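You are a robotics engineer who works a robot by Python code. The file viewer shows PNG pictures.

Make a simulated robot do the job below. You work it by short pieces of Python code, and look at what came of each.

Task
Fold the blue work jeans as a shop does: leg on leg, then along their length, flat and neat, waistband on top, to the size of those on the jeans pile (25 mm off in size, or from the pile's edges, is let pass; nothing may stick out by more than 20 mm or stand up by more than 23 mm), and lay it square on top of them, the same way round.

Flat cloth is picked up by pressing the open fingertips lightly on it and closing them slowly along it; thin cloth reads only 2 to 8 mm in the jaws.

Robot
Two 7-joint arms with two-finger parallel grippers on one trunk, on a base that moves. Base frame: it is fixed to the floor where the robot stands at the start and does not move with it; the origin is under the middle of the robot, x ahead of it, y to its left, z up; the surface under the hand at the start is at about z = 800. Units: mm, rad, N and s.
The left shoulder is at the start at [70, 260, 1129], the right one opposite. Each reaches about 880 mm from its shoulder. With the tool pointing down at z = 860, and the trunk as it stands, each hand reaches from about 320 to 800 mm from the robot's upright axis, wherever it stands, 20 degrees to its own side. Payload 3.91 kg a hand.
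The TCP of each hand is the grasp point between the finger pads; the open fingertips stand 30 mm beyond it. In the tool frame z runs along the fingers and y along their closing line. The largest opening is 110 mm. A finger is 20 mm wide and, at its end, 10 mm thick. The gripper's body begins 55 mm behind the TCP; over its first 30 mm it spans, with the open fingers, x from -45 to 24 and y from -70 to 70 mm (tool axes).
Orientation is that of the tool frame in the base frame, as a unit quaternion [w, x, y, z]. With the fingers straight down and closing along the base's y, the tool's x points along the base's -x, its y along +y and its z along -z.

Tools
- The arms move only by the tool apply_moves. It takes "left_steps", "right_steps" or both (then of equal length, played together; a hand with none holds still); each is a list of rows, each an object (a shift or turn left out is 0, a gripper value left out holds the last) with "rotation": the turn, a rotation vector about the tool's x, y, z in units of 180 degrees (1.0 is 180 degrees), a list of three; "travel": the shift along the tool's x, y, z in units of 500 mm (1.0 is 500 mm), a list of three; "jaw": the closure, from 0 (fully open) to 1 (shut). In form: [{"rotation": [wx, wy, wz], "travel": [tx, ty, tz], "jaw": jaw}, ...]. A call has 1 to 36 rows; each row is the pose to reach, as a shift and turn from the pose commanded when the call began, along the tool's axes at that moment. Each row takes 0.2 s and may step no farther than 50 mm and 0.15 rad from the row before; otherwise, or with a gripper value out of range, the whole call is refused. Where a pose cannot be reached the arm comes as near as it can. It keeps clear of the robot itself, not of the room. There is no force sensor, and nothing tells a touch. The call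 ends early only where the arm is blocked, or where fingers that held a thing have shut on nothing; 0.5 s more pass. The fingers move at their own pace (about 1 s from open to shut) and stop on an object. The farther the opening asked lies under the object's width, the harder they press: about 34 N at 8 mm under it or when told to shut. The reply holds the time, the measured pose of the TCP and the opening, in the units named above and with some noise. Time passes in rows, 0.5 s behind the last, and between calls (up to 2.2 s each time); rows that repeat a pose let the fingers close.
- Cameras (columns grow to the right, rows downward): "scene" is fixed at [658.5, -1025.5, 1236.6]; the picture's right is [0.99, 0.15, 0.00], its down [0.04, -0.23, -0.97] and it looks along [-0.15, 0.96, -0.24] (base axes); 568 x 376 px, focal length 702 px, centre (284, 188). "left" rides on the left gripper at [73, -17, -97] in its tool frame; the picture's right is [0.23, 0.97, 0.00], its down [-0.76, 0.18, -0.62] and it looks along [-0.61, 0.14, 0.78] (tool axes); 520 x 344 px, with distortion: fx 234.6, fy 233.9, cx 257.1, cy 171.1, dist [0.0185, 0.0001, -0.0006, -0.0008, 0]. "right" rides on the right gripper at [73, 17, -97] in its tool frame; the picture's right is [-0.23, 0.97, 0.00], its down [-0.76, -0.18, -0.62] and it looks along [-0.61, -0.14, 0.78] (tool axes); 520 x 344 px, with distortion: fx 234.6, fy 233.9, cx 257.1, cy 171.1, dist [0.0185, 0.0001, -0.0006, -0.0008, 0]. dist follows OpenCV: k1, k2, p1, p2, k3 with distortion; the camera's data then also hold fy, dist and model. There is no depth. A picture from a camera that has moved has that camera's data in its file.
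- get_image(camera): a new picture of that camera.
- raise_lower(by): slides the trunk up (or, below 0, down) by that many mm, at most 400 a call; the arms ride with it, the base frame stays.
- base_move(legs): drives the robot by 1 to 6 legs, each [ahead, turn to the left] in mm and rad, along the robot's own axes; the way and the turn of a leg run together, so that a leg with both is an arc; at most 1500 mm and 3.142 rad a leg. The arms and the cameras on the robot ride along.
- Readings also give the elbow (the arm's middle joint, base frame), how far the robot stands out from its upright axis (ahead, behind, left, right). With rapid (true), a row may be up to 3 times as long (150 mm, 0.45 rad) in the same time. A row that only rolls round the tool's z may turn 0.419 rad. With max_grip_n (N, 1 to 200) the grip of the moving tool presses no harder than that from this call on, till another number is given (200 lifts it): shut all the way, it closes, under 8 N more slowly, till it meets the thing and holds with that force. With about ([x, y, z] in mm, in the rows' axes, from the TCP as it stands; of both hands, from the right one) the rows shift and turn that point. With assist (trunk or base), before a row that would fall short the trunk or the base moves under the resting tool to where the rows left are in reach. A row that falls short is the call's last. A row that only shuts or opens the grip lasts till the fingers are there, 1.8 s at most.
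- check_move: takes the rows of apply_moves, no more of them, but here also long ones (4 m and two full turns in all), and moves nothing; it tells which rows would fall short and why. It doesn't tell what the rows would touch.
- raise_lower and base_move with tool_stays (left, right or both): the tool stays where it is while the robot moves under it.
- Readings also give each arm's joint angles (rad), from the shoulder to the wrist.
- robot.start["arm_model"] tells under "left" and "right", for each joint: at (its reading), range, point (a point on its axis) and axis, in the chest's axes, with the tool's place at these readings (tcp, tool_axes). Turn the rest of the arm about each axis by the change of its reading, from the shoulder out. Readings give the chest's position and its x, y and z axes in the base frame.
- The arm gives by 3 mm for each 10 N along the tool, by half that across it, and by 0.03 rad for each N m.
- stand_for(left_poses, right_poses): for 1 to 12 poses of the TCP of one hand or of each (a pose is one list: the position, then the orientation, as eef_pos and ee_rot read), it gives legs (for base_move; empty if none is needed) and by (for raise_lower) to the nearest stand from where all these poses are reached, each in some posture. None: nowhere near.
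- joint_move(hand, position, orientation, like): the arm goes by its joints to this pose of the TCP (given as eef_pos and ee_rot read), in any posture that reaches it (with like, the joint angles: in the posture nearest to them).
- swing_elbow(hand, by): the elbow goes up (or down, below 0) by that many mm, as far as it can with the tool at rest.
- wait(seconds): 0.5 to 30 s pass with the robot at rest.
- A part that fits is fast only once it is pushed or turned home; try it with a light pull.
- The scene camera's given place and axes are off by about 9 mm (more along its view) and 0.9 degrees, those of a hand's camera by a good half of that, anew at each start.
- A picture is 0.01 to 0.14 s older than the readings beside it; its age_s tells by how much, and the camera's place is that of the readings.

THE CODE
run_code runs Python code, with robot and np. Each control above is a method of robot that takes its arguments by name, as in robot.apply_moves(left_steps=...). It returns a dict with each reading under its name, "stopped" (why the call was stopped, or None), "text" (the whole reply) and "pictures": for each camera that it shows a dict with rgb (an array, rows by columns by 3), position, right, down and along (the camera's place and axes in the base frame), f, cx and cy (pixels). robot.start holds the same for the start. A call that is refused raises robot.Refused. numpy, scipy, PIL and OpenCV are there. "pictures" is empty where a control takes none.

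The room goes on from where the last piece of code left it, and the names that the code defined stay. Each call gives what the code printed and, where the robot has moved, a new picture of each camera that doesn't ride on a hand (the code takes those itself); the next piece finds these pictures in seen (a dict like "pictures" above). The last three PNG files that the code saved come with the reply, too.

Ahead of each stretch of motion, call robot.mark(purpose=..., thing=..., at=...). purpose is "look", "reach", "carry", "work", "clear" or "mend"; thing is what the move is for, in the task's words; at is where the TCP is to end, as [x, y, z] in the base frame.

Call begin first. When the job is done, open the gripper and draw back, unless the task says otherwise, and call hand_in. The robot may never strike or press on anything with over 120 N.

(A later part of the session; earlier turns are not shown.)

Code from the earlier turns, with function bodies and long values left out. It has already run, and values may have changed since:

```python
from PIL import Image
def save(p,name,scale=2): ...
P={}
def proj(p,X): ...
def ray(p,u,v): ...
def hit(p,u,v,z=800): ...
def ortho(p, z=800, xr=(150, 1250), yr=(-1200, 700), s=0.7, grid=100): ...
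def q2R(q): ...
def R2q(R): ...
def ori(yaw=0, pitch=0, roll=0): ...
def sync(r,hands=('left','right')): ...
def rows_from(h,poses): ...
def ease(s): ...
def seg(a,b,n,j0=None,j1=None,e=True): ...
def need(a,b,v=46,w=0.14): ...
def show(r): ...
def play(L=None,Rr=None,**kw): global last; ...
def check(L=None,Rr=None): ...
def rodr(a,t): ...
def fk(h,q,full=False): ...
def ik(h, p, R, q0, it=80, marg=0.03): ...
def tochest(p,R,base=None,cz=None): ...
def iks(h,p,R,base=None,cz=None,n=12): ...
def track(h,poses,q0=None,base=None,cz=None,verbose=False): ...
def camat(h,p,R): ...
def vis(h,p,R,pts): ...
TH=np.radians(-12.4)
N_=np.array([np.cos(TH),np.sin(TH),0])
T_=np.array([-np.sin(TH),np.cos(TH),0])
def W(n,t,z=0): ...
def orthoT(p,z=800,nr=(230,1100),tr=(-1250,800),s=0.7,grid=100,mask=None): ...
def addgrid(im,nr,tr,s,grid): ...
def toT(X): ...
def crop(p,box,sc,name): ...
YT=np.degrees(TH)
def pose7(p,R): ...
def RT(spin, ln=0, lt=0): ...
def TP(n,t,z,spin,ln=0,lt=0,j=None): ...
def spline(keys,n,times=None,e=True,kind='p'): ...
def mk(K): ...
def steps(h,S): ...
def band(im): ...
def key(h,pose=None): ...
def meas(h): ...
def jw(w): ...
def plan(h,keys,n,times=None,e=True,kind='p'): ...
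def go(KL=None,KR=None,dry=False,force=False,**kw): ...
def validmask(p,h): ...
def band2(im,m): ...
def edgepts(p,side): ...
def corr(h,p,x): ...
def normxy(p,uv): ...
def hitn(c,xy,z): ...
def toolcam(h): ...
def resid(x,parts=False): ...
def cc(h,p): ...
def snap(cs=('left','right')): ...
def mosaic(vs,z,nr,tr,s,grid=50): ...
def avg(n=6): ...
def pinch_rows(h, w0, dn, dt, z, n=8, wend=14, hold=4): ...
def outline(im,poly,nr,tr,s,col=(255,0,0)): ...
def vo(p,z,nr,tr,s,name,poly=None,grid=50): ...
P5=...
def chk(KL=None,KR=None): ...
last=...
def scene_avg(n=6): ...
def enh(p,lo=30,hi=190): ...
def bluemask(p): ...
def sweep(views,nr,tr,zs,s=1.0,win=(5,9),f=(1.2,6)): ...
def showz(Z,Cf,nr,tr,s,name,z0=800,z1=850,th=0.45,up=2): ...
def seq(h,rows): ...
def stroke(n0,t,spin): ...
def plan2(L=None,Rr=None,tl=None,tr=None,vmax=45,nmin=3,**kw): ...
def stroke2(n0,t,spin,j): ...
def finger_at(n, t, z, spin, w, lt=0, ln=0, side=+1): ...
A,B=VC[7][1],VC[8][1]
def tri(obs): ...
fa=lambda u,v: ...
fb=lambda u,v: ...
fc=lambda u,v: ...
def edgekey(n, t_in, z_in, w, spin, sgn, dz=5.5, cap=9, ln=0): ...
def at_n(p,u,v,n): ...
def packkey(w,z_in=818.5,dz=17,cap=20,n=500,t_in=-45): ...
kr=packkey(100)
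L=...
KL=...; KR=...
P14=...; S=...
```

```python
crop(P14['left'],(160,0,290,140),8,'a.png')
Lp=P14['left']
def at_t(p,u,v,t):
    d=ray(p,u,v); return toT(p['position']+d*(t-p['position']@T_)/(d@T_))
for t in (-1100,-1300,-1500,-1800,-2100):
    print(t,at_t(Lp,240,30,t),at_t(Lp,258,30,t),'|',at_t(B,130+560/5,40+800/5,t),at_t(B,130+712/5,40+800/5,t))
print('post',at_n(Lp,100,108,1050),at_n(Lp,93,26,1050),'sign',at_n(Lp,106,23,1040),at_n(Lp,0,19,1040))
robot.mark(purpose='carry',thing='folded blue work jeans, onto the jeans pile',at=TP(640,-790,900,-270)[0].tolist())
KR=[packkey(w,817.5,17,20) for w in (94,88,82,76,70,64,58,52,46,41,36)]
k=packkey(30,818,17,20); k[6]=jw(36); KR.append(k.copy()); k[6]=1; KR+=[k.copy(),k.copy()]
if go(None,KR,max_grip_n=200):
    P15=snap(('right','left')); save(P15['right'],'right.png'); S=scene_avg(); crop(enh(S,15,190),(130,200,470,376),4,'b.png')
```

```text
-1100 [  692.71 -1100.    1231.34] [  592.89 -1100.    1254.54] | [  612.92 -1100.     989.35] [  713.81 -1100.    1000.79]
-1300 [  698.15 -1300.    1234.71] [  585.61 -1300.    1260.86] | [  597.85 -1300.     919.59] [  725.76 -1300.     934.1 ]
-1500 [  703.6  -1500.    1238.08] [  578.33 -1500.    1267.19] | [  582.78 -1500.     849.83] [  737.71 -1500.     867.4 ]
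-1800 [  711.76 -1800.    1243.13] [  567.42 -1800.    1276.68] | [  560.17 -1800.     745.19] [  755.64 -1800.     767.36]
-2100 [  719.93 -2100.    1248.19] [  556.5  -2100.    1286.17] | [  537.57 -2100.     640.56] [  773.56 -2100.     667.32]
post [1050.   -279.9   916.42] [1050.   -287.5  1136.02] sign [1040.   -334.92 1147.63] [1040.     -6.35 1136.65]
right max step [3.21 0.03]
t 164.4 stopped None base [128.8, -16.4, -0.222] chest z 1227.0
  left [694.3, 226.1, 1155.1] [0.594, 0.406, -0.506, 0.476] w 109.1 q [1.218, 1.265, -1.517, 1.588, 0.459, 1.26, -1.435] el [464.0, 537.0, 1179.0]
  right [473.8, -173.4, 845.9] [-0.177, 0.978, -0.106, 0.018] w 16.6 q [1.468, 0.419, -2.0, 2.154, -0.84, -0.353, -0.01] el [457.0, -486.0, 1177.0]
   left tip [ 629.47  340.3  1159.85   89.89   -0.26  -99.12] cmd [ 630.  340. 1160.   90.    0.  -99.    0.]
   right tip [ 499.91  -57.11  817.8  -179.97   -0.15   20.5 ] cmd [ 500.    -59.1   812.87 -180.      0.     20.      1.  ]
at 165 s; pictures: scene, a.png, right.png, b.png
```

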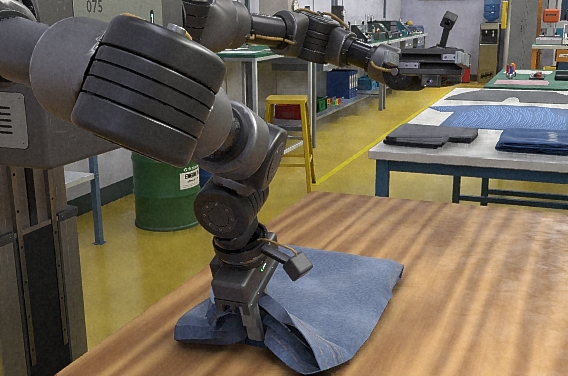

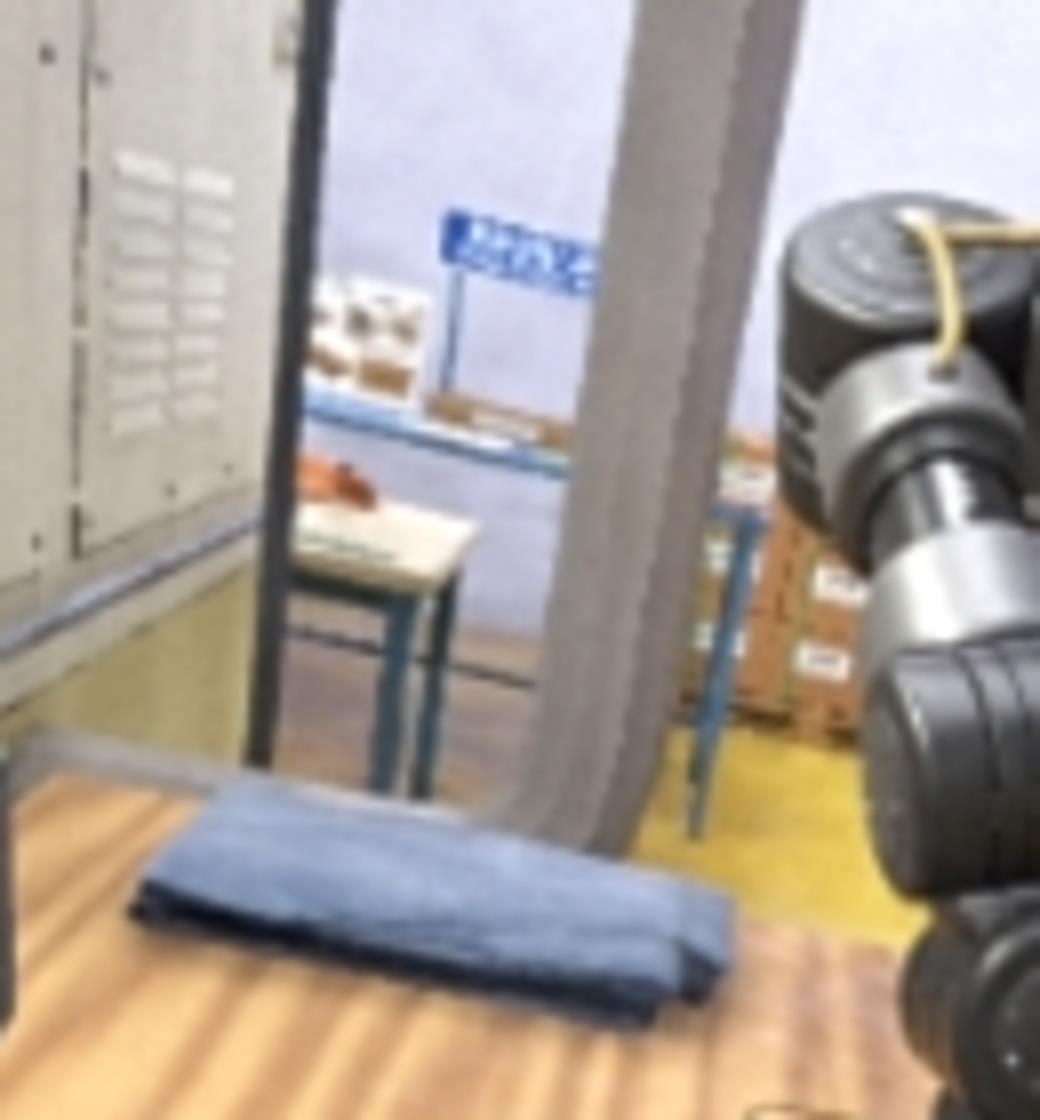

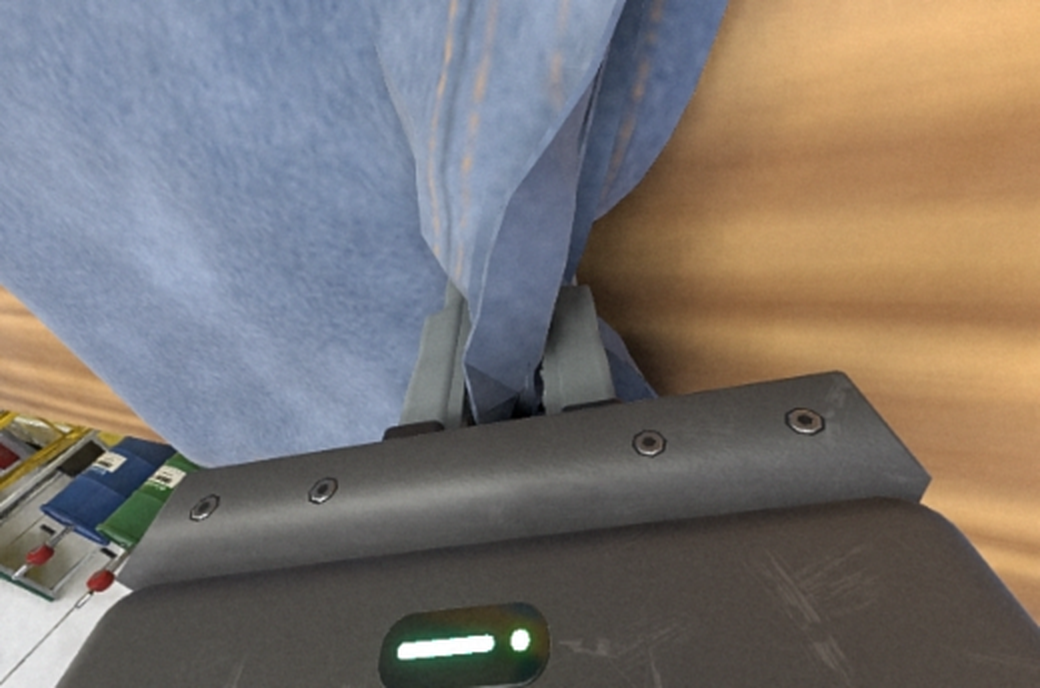

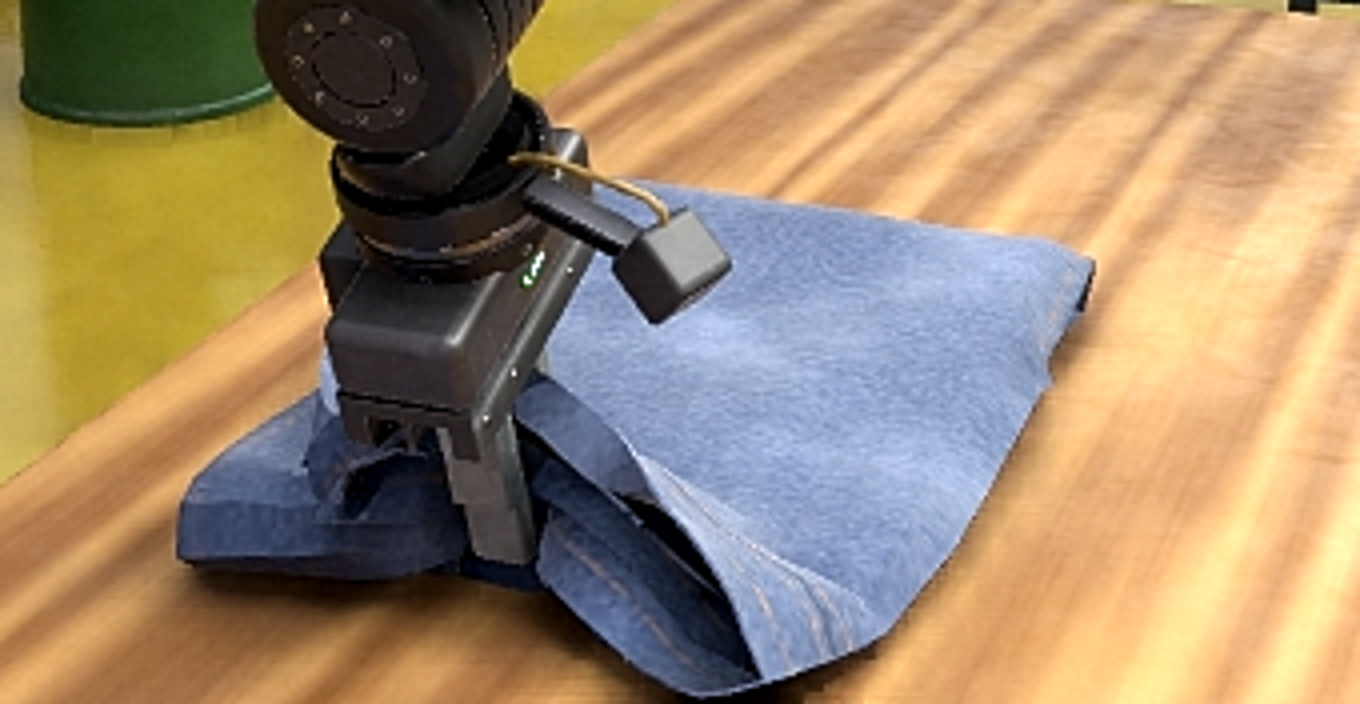

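```python
import inspect
print(key('right'), meas('right')); print(key('left'), meas('left'))
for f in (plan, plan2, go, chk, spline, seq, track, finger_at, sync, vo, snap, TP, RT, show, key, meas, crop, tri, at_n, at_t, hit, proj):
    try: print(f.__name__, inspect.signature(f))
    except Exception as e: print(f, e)
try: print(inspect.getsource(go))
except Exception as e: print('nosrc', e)
print([k for k in last.keys()])
P=snap(('left','right'))
print(type(P), P.keys() if isinstance(P,dict) else len(P))
```

```text
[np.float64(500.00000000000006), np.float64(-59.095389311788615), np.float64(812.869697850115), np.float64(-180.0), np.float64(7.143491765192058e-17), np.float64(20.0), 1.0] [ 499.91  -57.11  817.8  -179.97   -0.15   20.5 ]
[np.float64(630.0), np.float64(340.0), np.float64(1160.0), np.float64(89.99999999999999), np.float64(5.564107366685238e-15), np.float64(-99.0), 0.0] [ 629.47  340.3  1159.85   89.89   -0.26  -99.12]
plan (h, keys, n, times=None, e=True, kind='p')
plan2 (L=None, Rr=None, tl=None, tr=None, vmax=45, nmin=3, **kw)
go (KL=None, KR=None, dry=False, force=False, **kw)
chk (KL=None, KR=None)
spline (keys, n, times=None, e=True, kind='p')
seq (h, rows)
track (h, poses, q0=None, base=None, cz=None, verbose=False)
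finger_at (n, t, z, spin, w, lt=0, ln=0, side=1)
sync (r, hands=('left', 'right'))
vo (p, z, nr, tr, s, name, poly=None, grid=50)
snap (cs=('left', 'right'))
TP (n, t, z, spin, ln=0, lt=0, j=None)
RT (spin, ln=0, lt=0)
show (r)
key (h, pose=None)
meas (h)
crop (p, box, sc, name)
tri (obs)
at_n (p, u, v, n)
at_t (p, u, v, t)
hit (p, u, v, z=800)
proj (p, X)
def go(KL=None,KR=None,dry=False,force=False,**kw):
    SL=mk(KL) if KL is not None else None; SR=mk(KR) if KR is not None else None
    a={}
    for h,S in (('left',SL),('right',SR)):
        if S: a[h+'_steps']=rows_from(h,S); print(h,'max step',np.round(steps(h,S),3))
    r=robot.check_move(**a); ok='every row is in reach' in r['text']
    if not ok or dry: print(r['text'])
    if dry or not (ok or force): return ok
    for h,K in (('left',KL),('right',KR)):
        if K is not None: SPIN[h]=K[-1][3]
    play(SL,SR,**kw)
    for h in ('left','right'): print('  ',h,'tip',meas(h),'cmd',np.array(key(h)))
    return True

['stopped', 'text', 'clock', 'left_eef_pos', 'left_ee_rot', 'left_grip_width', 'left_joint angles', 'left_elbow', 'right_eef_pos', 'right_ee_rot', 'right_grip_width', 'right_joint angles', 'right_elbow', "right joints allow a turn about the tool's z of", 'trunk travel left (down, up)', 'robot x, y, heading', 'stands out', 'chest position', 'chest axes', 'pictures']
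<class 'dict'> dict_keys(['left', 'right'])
at 165 s; pictures: none, as the robot has not moved
```

```python
print(last['text'])
save(P['left'],'l.png'); save(P['right'],'r.png')
S=scene_avg(); save(S,'s.png')
```

```text
clock: 164.4
left_eef_pos: [694.3, 226.1, 1155.1]
left_ee_rot: [0.594, 0.406, -0.506, 0.476]
left_grip_width: 109.1
left_joint angles: [1.218, 1.265, -1.517, 1.588, 0.459, 1.26, -1.435]
left_elbow: [464.0, 537.0, 1179.0]
right_eef_pos: [473.8, -173.4, 845.9]
right_ee_rot: [-0.177, 0.978, -0.106, 0.018]
right_grip_width: 16.6
right_joint angles: [1.468, 0.419, -2.0, 2.154, -0.84, -0.353, -0.01]
right_elbow: [457.0, -486.0, 1177.0]
right joints allow a turn about the tool's z of: [2.967, -2.967]
trunk travel left (down, up): [-737.0, 203.0]
robot x, y, heading: [128.8, -16.4, -0.222]
stands out: [570.0, 280.0, 680.0, 460.0]
chest position: [128.4, -13.5, 1227.0]
chest axes: [[0.9754, -0.2205, 0.0006], [0.2205, 0.9754, -0.0004], [-0.0005, 0.0005, 1.0]]
at 165 s; pictures: l.png, r.png, s.png
```

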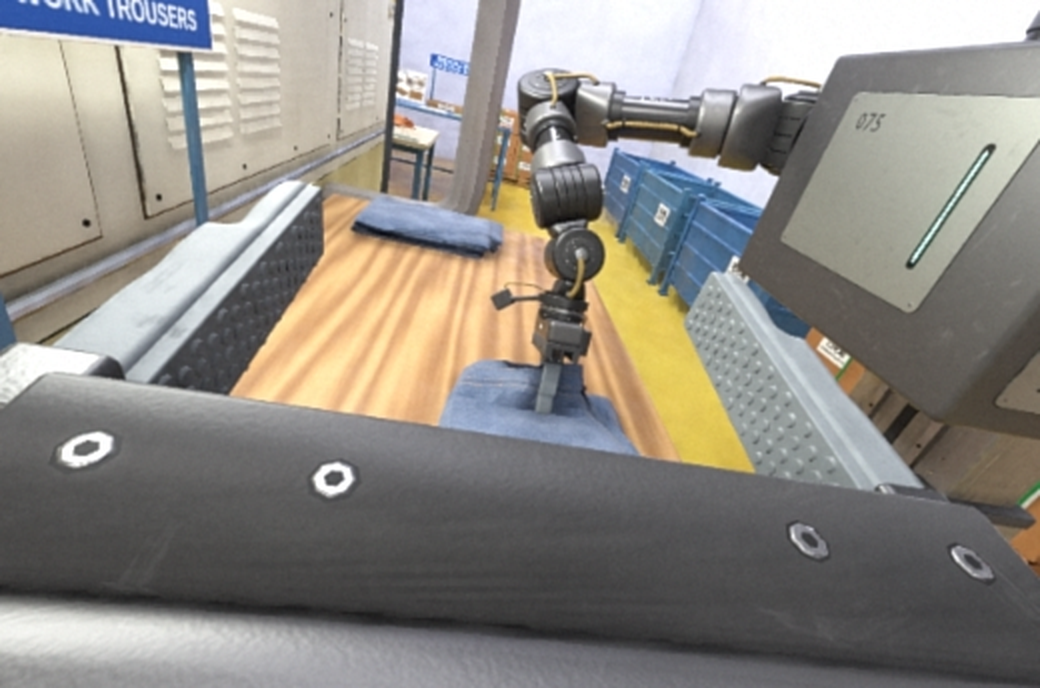

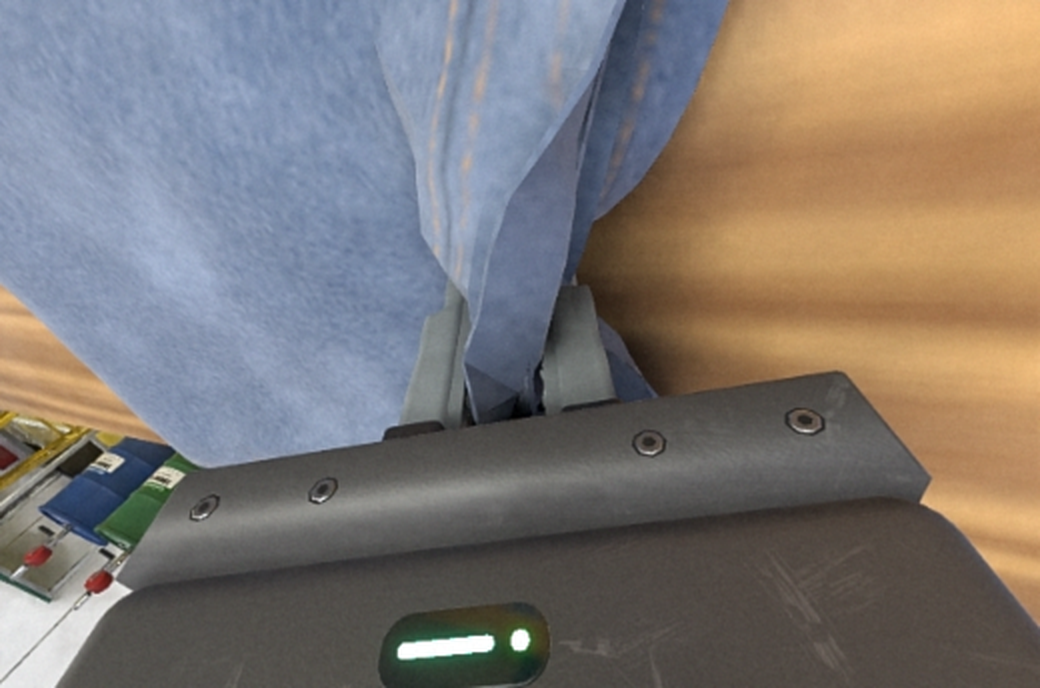

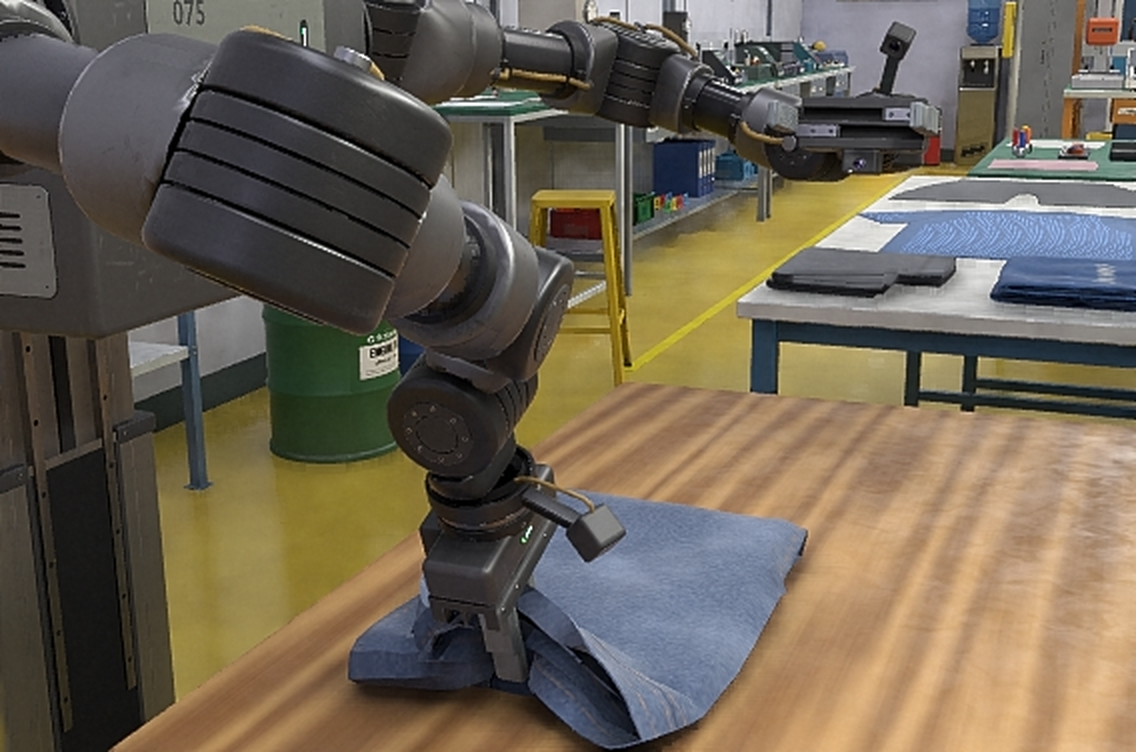

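```python
robot.mark(purpose='carry',thing='folded blue work jeans',at=W(500,40,1110).tolist())
KL,KR=plan2(None,[(500,-48,905,-180,0,20,1)],vmax=25,nmin=6)
go(None,KR)
P=snap(); save(P['right'],'r.png'); S=scene_avg(); crop(S,(130,200,450,376),4,'s.png'); crop(P['left'],(190,130,350,240),6,'l.png')
```

```text
right max step [19.59  0.  ]
t 166.8 stopped None base [128.8, -16.4, -0.222] chest z 1226.9
  left [695.4, 225.8, 1154.8] [0.594, 0.407, -0.505, 0.476] w 109.1 q [1.218, 1.265, -1.517, 1.588, 0.459, 1.26, -1.433] el [464.0, 537.0, 1179.0]
  right [476.0, -163.8, 933.8] [-0.173, 0.979, -0.105, 0.019] w 15.3 q [1.682, 0.387, -1.918, 2.29, -0.929, -0.211, 0.23] el [466.0, -476.0, 1257.0]
   left tip [ 630.68  340.24 1159.56   90.13   -0.05  -99.13] cmd [ 630.  340. 1160.   90.    0.  -99.    0.]
   right tip [ 500.07  -47.48  905.62 -179.84   -0.     20.05] cmd [ 500.  -48.  905. -180.    0.   20.    1.]
at 167 s; pictures: scene, r.png, s.png, l.png
```

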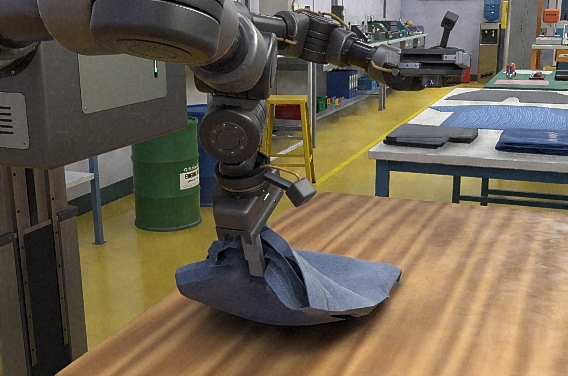

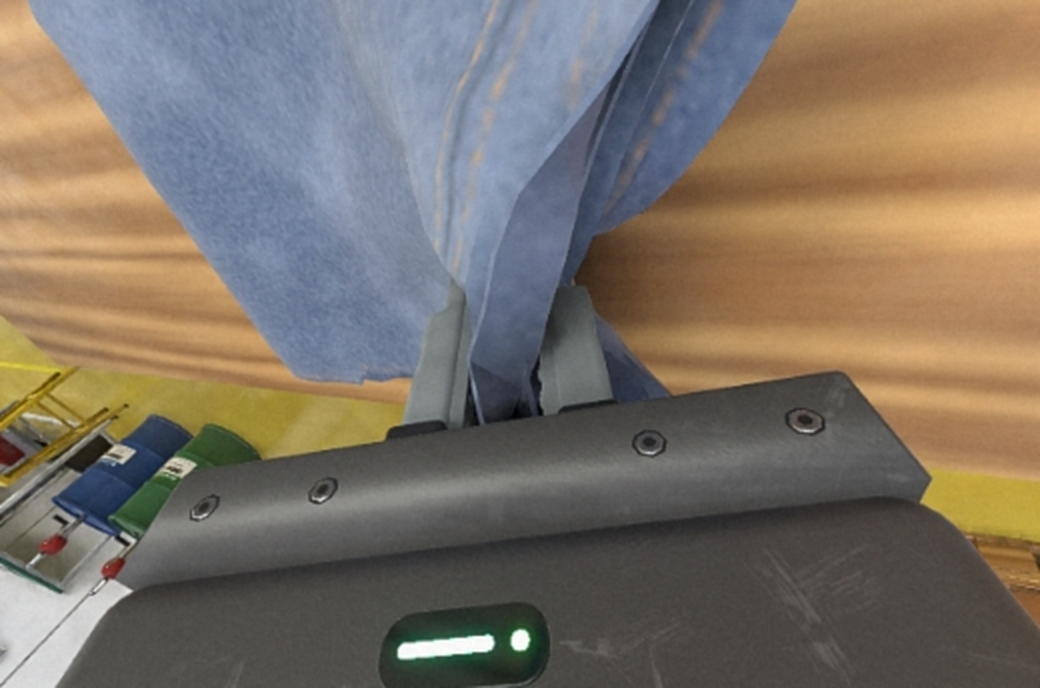

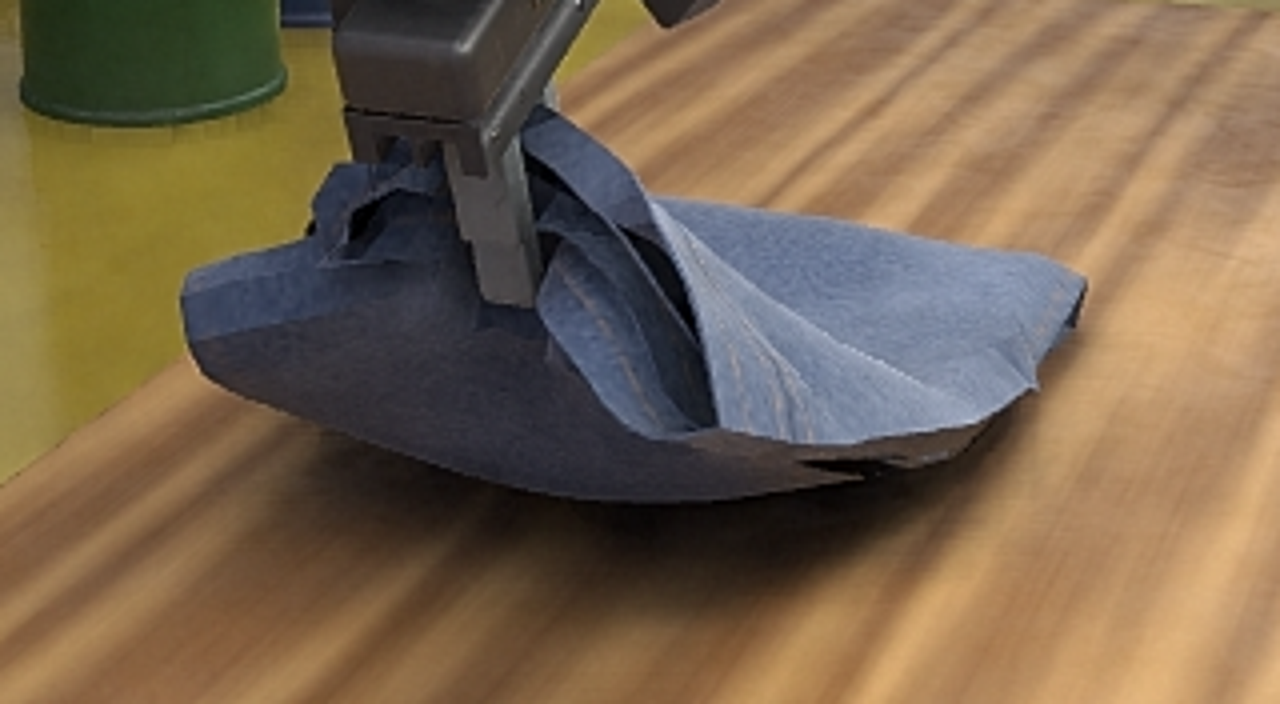

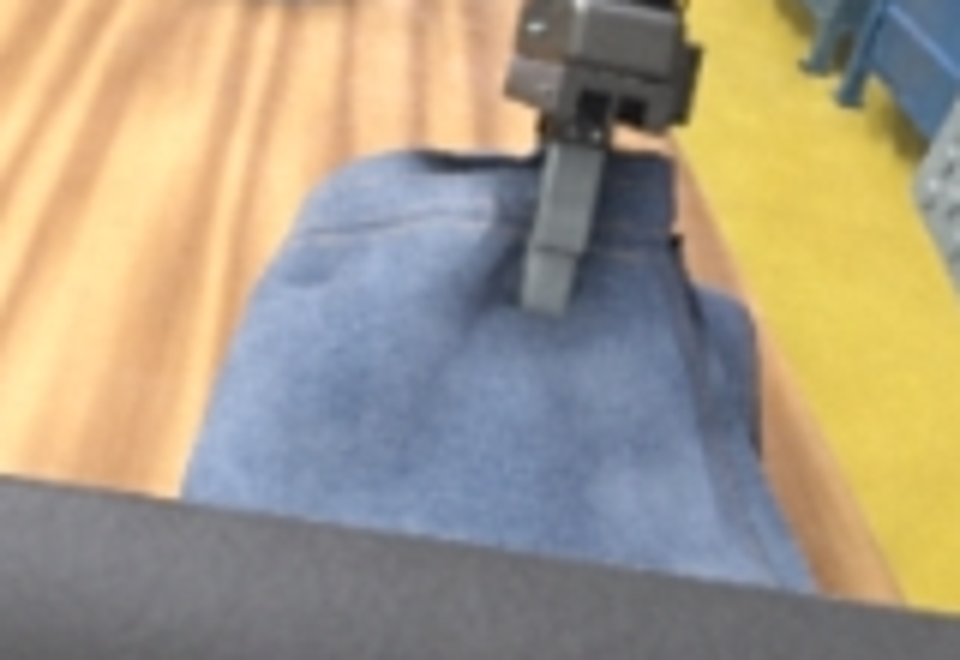

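```python
print(TH,YT)
def baseT(n,t,h=0):
    p=W(n,t,0); return [p[0],p[1],np.radians(YT+h)]
print(baseT(129,12))
lift=plan('right',[(500,-60,1080,-180,0,12,1)],8)
q1,w=track('right',mk(lift)); print(q1,w)
for dz in (50,80,110,150):
  for b in ((175,-490),(175,-540),(150,-450)):
    k0=np.array([b[0]+371,b[1]-72,1080+dz,-180,0,12,1])
    K=spline([k0,(800,-740,1175,-245,15,3,1),(925,-796,1150,-272,22,0,1),(890,-796,1075,-272,25,0,1),(760,-796,950,-272,28,0,1),(635,-796,875,-272,20,0,1),(560,-796,875,-272,0,0,1)],40,e=False)
    q,w=track('right',mk(K),q1,baseT(*b),1227+dz); print(dz,b,np.round(q,2),round(w,1))
```

```text
-0.21642082724729686 -12.4
[np.float64(128.56754783111242), np.float64(-15.980789864541137), np.float64(-0.21642082724729686)]
[ 2.14  0.37 -1.72  2.31 -1.05  0.34  0.47] 0.016217824777850207
50 (175, -490) [ 1.66  0.78 -2.18  2.21 -1.08 -0.26  1.37] 0.1
50 (175, -540) [ 1.64  0.63 -2.16  2.22 -1.09 -0.27  1.54] 0.1
50 (150, -450) [ 1.65  0.89 -2.14  2.09 -1.1  -0.2   1.18] 0.2
80 (175, -490) [ 1.58  0.77 -2.19  2.15 -1.03 -0.31  1.32] 0.1
80 (175, -540) [ 1.56  0.62 -2.17  2.16 -1.05 -0.32  1.48] 0.0
80 (150, -450) [ 1.58  0.87 -2.15  2.04 -1.04 -0.24  1.13] 0.1
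110 (175, -490) [ 1.5   0.76 -2.2   2.08 -0.98 -0.35  1.26] 0.1
110 (175, -540) [ 1.49  0.61 -2.18  2.09 -1.01 -0.37  1.42] 0.0
110 (150, -450) [ 1.5   0.85 -2.16  1.97 -0.98 -0.28  1.09] 0.1
150 (175, -490) [ 1.4   0.74 -2.2   1.98 -0.91 -0.39  1.18] 0.2
150 (175, -540) [ 1.39  0.6  -2.18  1.99 -0.95 -0.41  1.34] 0.2
150 (150, -450) [ 1.41  0.82 -2.16  1.88 -0.91 -0.31  1.02] 0.1
at 167 s; pictures: none, as the robot has not moved
```

```python
KL,KR=plan2(None,[(500,-50,1080,-180,0,10,1)],vmax=30,nmin=8)
ok=go(None,KR)
if ok and last['right_grip_width']>12:
    last=robot.raise_lower(by=80); sync(last); show(last); print(meas('right'),meas('left'))
P=snap(); save(P['right'],'r.png'); S=scene_avg(); save(S,'s.png'); crop(P['left'],(170,80,370,240),5,'l.png')
```

```text
right max step [28.26  0.03]
t 169.3 stopped None base [128.8, -16.4, -0.222] chest z 1227.2
  left [695.2, 225.8, 1154.6] [0.594, 0.407, -0.505, 0.476] w 109.1 q [1.218, 1.265, -1.517, 1.588, 0.459, 1.26, -1.435] el [464.0, 537.0, 1179.0]
  right [476.2, -160.8, 1110.1] [-0.088, 0.99, -0.109, 0.01] w 14.9 q [2.145, 0.321, -1.719, 2.283, -1.058, 0.354, 0.489] el [424.0, -440.0, 1424.0]
   left tip [ 630.48  340.2  1159.36   90.13   -0.05  -99.13] cmd [ 630.  340. 1160.   90.    0.  -99.    0.]
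   right tip [ 499.65  -49.5  1080.57 -180.17    0.06   10.16] cmd [ 500.  -50. 1080. -180.   -0.   10.    1.]
t 170.9 stopped None base [128.8, -16.4, -0.222] chest z 1307.0
  left [695.7, 225.6, 1234.3] [0.593, 0.408, -0.506, 0.476] w 109.1 q [1.255, 1.264, -1.578, 1.585, 0.517, 1.257, -1.401] el [466.0, 537.0, 1262.0]
  right [476.4, -161.3, 1188.9] [-0.085, 0.99, -0.109, 0.009] w 14.9 q [2.145, 0.316, -1.719, 2.283, -1.063, 0.354, 0.49] el [425.0, -438.0, 1504.0]
[ 499.92  -50.13 1159.34 -180.17   -0.01    9.81] [ 631.04  340.09 1238.97   90.16    0.06  -98.95]
at 172 s; pictures: scene, r.png, s.png, l.png
```

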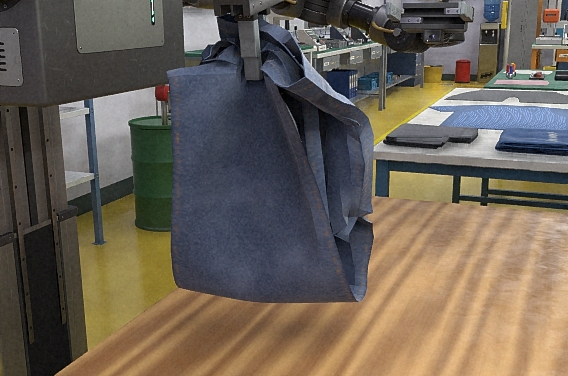

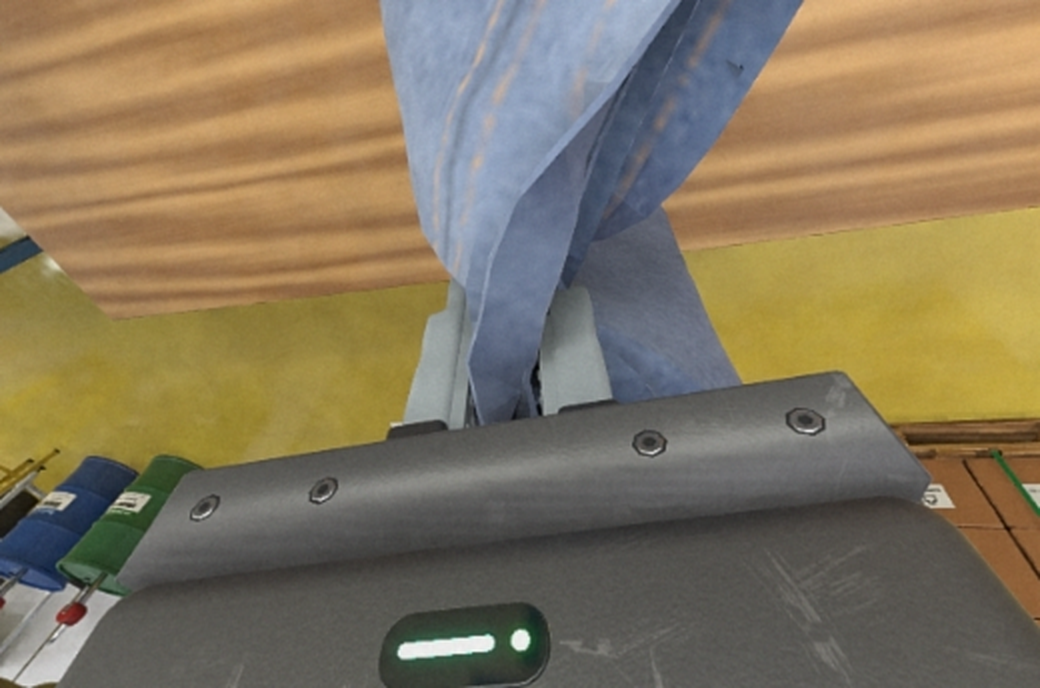

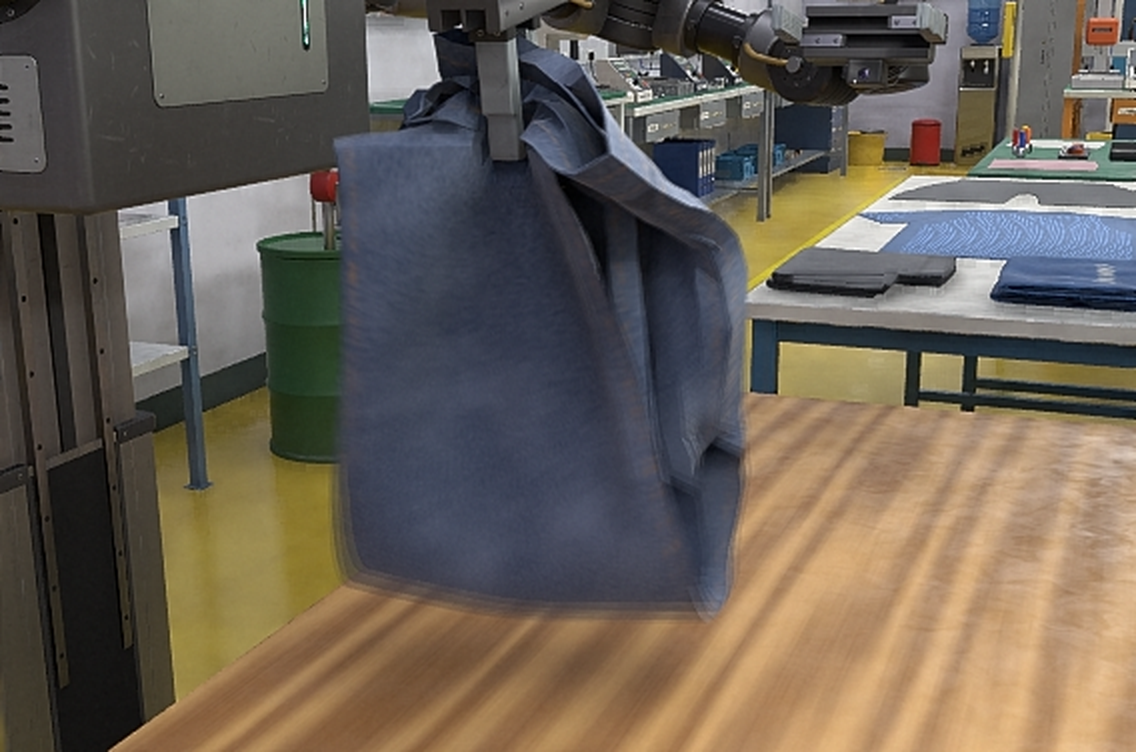

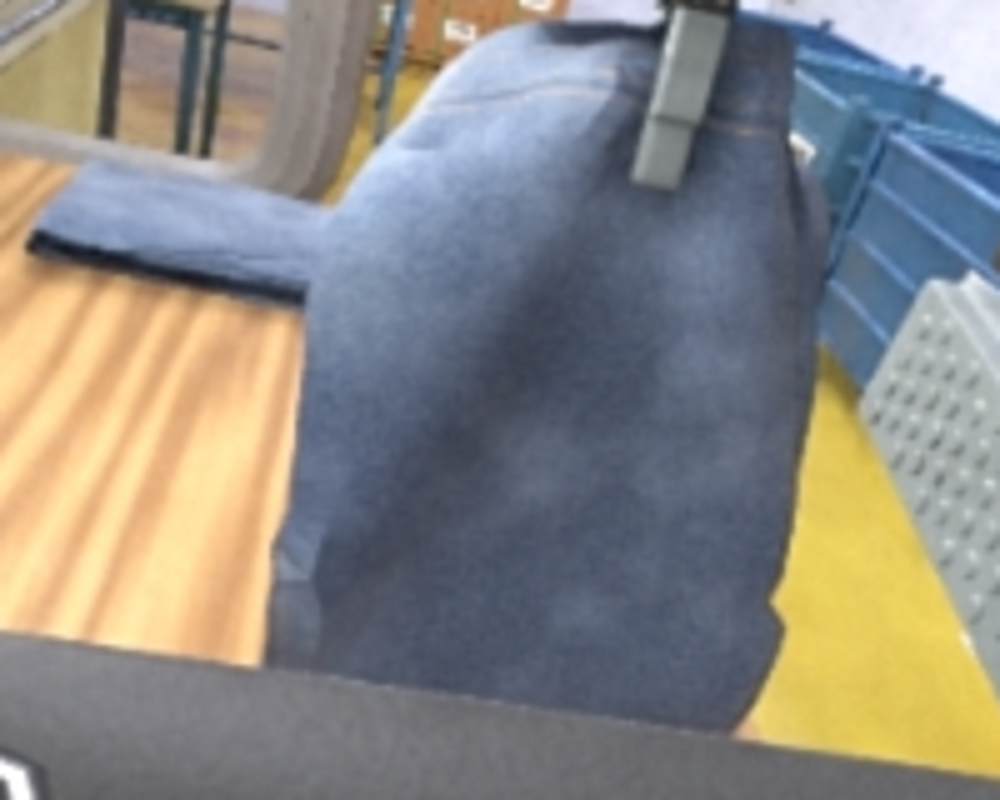

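```python
S=scene_avg(4); crop(S,(150,0,400,330),4,'s.png')
P=snap(); crop(P['left'],(190,70,360,240),6,'l.png')
im=np.asarray(S['rgb']).astype(float)[0:330,150:400]
im=np.clip((im/150.)**0.8*255,0,255).astype(np.uint8); Image.fromarray(im).resize((1000,1320),Image.BICUBIC).save('s2.png')
print(robot.get_image(camera='scene')['text'])
```

```text
taken
at 177 s; pictures: s.png, l.png, s2.png
```

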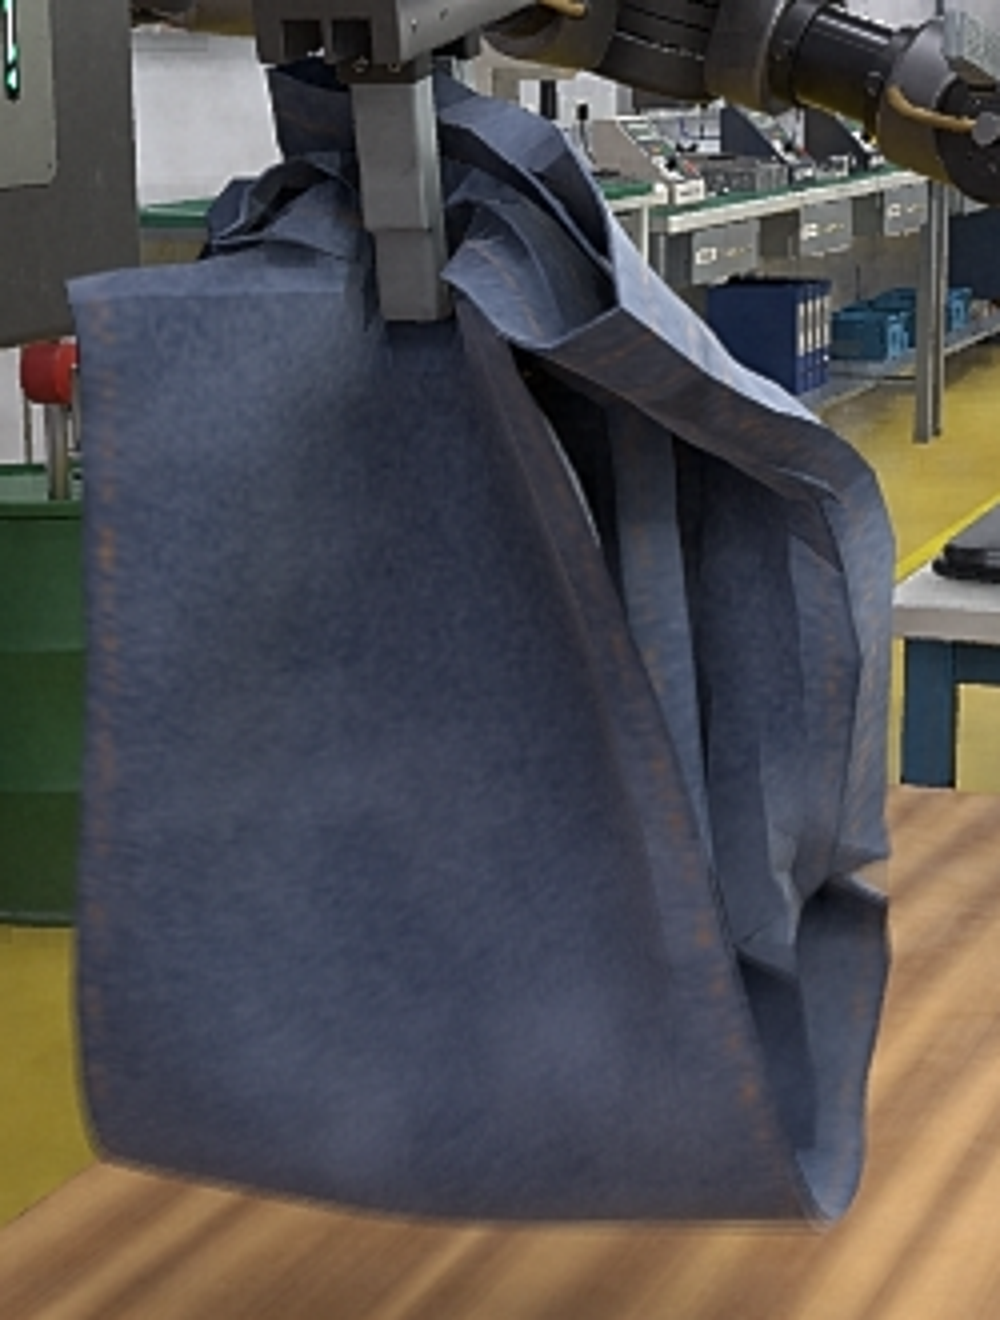

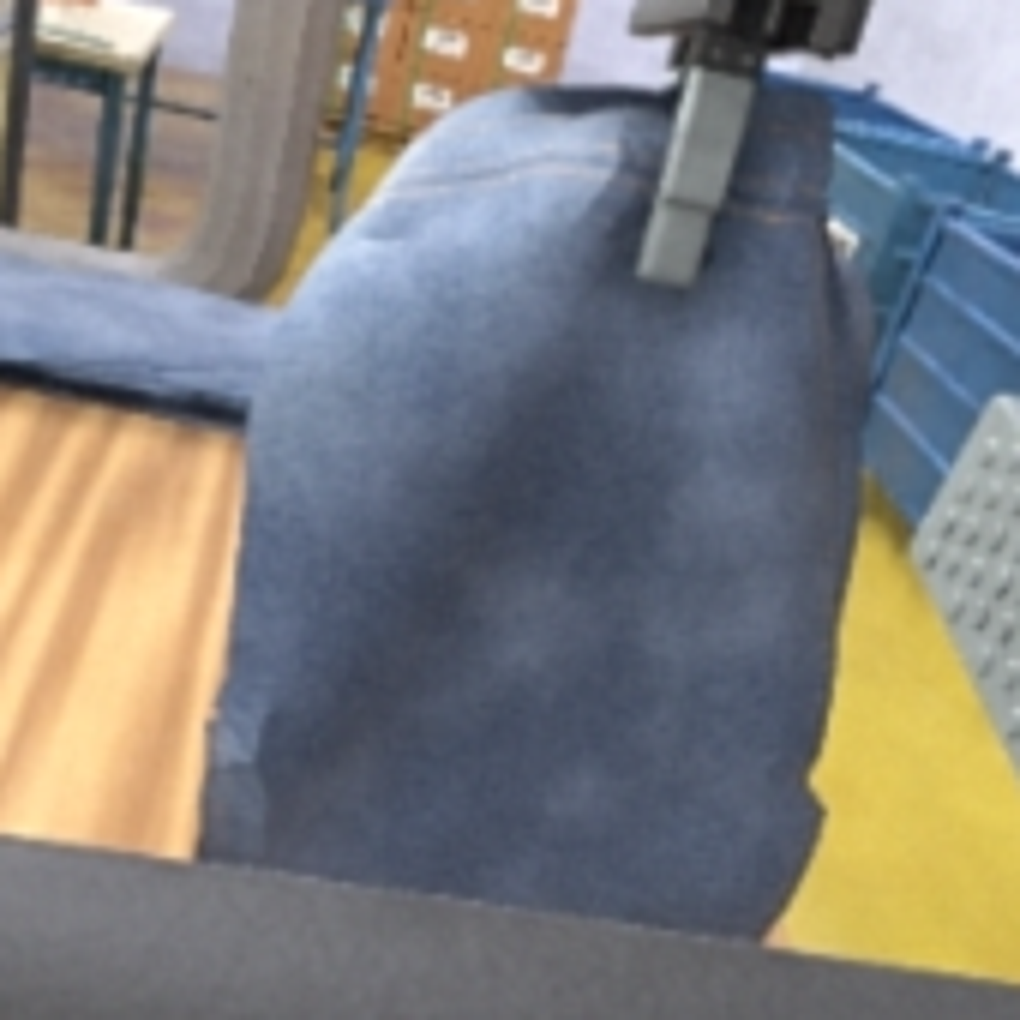

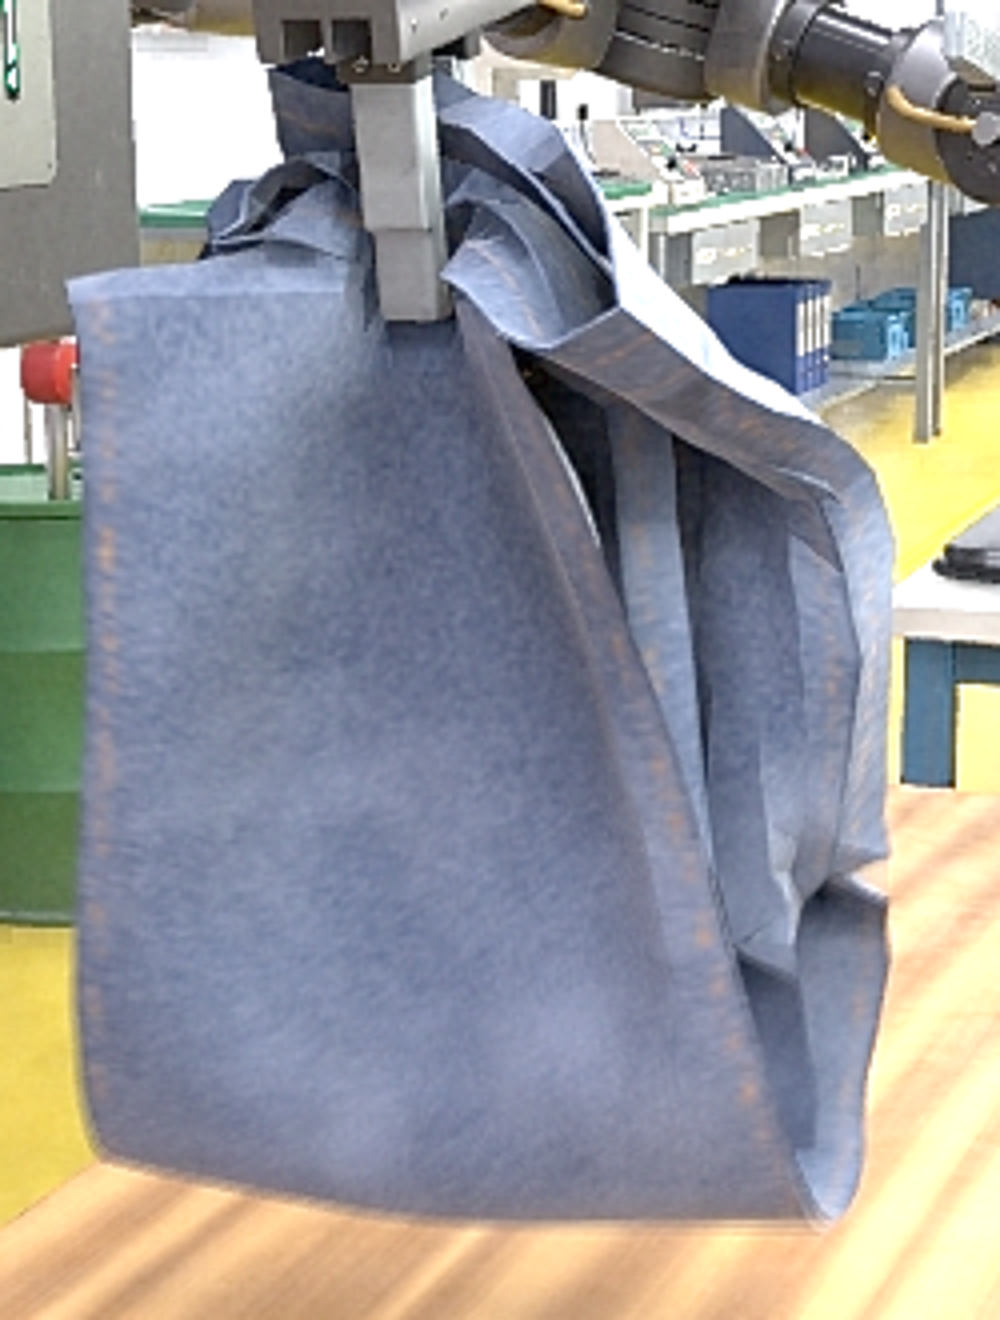

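```python
def sp(u,v): return (150+u/4-0.375,v/4-0.375)
print('tip outer',at_t(S,*sp(415,320),-63))
for nm,(u,v) in dict(hemcorner=(70,280),botL=(100,1160),botM=(450,1218),botR=(825,1228),crotch=(888,880),spine1=(875,470)).items():
    print(nm,[np.round(at_t(S,*sp(u,v),t)) for t in (-90,-50,-20)])
for t in (-70,-100,-130,-160,-190):
    X=at_t(S,*sp(615,308),t); print('spine corner',np.round(X),np.round(np.linalg.norm(X-[505,-58,1232])), np.round(proj(P['right'],W(*X))), np.round(proj(P['left'],W(*X))))
L=P['left']
def lp(u,v): return (190+u/6-0.42,70+v/6-0.42)
print('crotch',tri([(S,*sp(888,900)),(L,*lp(208,725))]))
print('inner tip',at_t(L,*lp(662,283),-38))
for u,v in ((820,815),(765,940),(200,860),(250,400),(870,330),(830,95)): print((u,v),at_t(L,*lp(u,v),-45))
save(P['right'],'r.png')
```

```text
tip outer [ 502.    -63.   1155.16]
hemcorner [array([ 396.,  -90., 1168.]), array([ 372.,  -50., 1164.]), array([ 354.,  -20., 1161.])]
botL [array([389., -90., 870.]), array([365., -50., 851.]), array([347., -20., 837.])]
botM [array([519., -90., 869.]), array([502., -50., 850.]), array([488., -20., 835.])]
botR [array([645., -90., 884.]), array([634., -50., 866.]), array([626., -20., 852.])]
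crotch [array([663., -90., 998.]), array([652., -50., 985.]), array([645., -20., 976.])]
spine1 [array([ 657.,  -90., 1119.]), array([ 646.,  -50., 1113.]), array([ 638.,  -20., 1108.])]
Traceback (most recent call last):
  File "code87", line 6, in <module>
    X=at_t(S,*sp(615,308),t); print('spine corner',np.round(X),np.round(np.linalg.norm(X-[505,-58,1232])), np.round(proj(P['right'],W(*X))), np.round(proj(P['left'],W(*X))))
                                                                                                           ~~~~~~~~^^^^^^^^^^^^^^^^^^^^^^^^
ValueError: setting an array element with a sequence. The requested array has an inhomogeneous shape after 1 dimensions. The detected shape was (2,) + inhomogeneous part.
at 177 s; pictures: none, as the robot has not moved
```

```python
for t in (-70,-100,-130,-160,-190):
    X=at_t(S,*sp(615,308),t); print('spine corner',np.round(X),np.round(np.linalg.norm(X-[505,-58,1232])), proj(P['right'],W(*X)), proj(P['left'],W(*X)))
L=P['left']
def lp(u,v): return (190+u/6-0.42,70+v/6-0.42)
print('crotch',tri([(S,*sp(888,900)),(L,*lp(208,725))]))
print('inner tip',at_t(L,*lp(662,283),-38))
for u,v in ((820,815),(765,940),(200,860),(250,400),(870,330),(830,95)): print((u,v),at_t(L,*lp(u,v),-45))
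save(P['right'],'r.png')
```

```text
spine corner [ 571.  -70. 1161.] 97.0 (array([263.15,  -3.79]), np.float64(104.90666662747358)) (array([269.51, 107.35]), np.float64(538.3924781417862))
spine corner [ 582. -100. 1164.] 111.0 (array([334.49, -63.45]), np.float64(87.78074331519758)) (array([264.31, 101.91]), np.float64(561.4730441703674))
spine corner [ 593. -130. 1167.] 131.0 (array([ 444.63, -157.38]), np.float64(70.65482000292117)) (array([259.52,  96.9 ]), np.float64(584.5536101989485))
spine corner [ 604. -160. 1170.] 155.0 (array([ 645.97, -333.39]), np.float64(53.528896690645155)) (array([255.08,  92.26]), np.float64(607.6341762275297))
spine corner [ 615. -190. 1173.] 181.0 (array([1180.98, -812.88]), np.float64(36.40297337836887)) (array([250.97,  87.95]), np.float64(630.714742256111))
crotch (array([638.37,   1.9 , 962.31]), [array([-0.6, -0.2]), array([-0.4,  0. ])])
inner tip [ 504.31  -38.   1162.84]
(820, 815) [351.1  -45.   936.48]
(765, 940) [349.52 -45.   858.16]
(200, 860) [627.88 -45.   854.76]
(250, 400) [ 644.26  -45.   1083.25]
(870, 330) [ 418.35  -45.   1160.63]
(830, 95) [ 465.38  -45.   1237.63]
at 177 s; pictures: r.png
```

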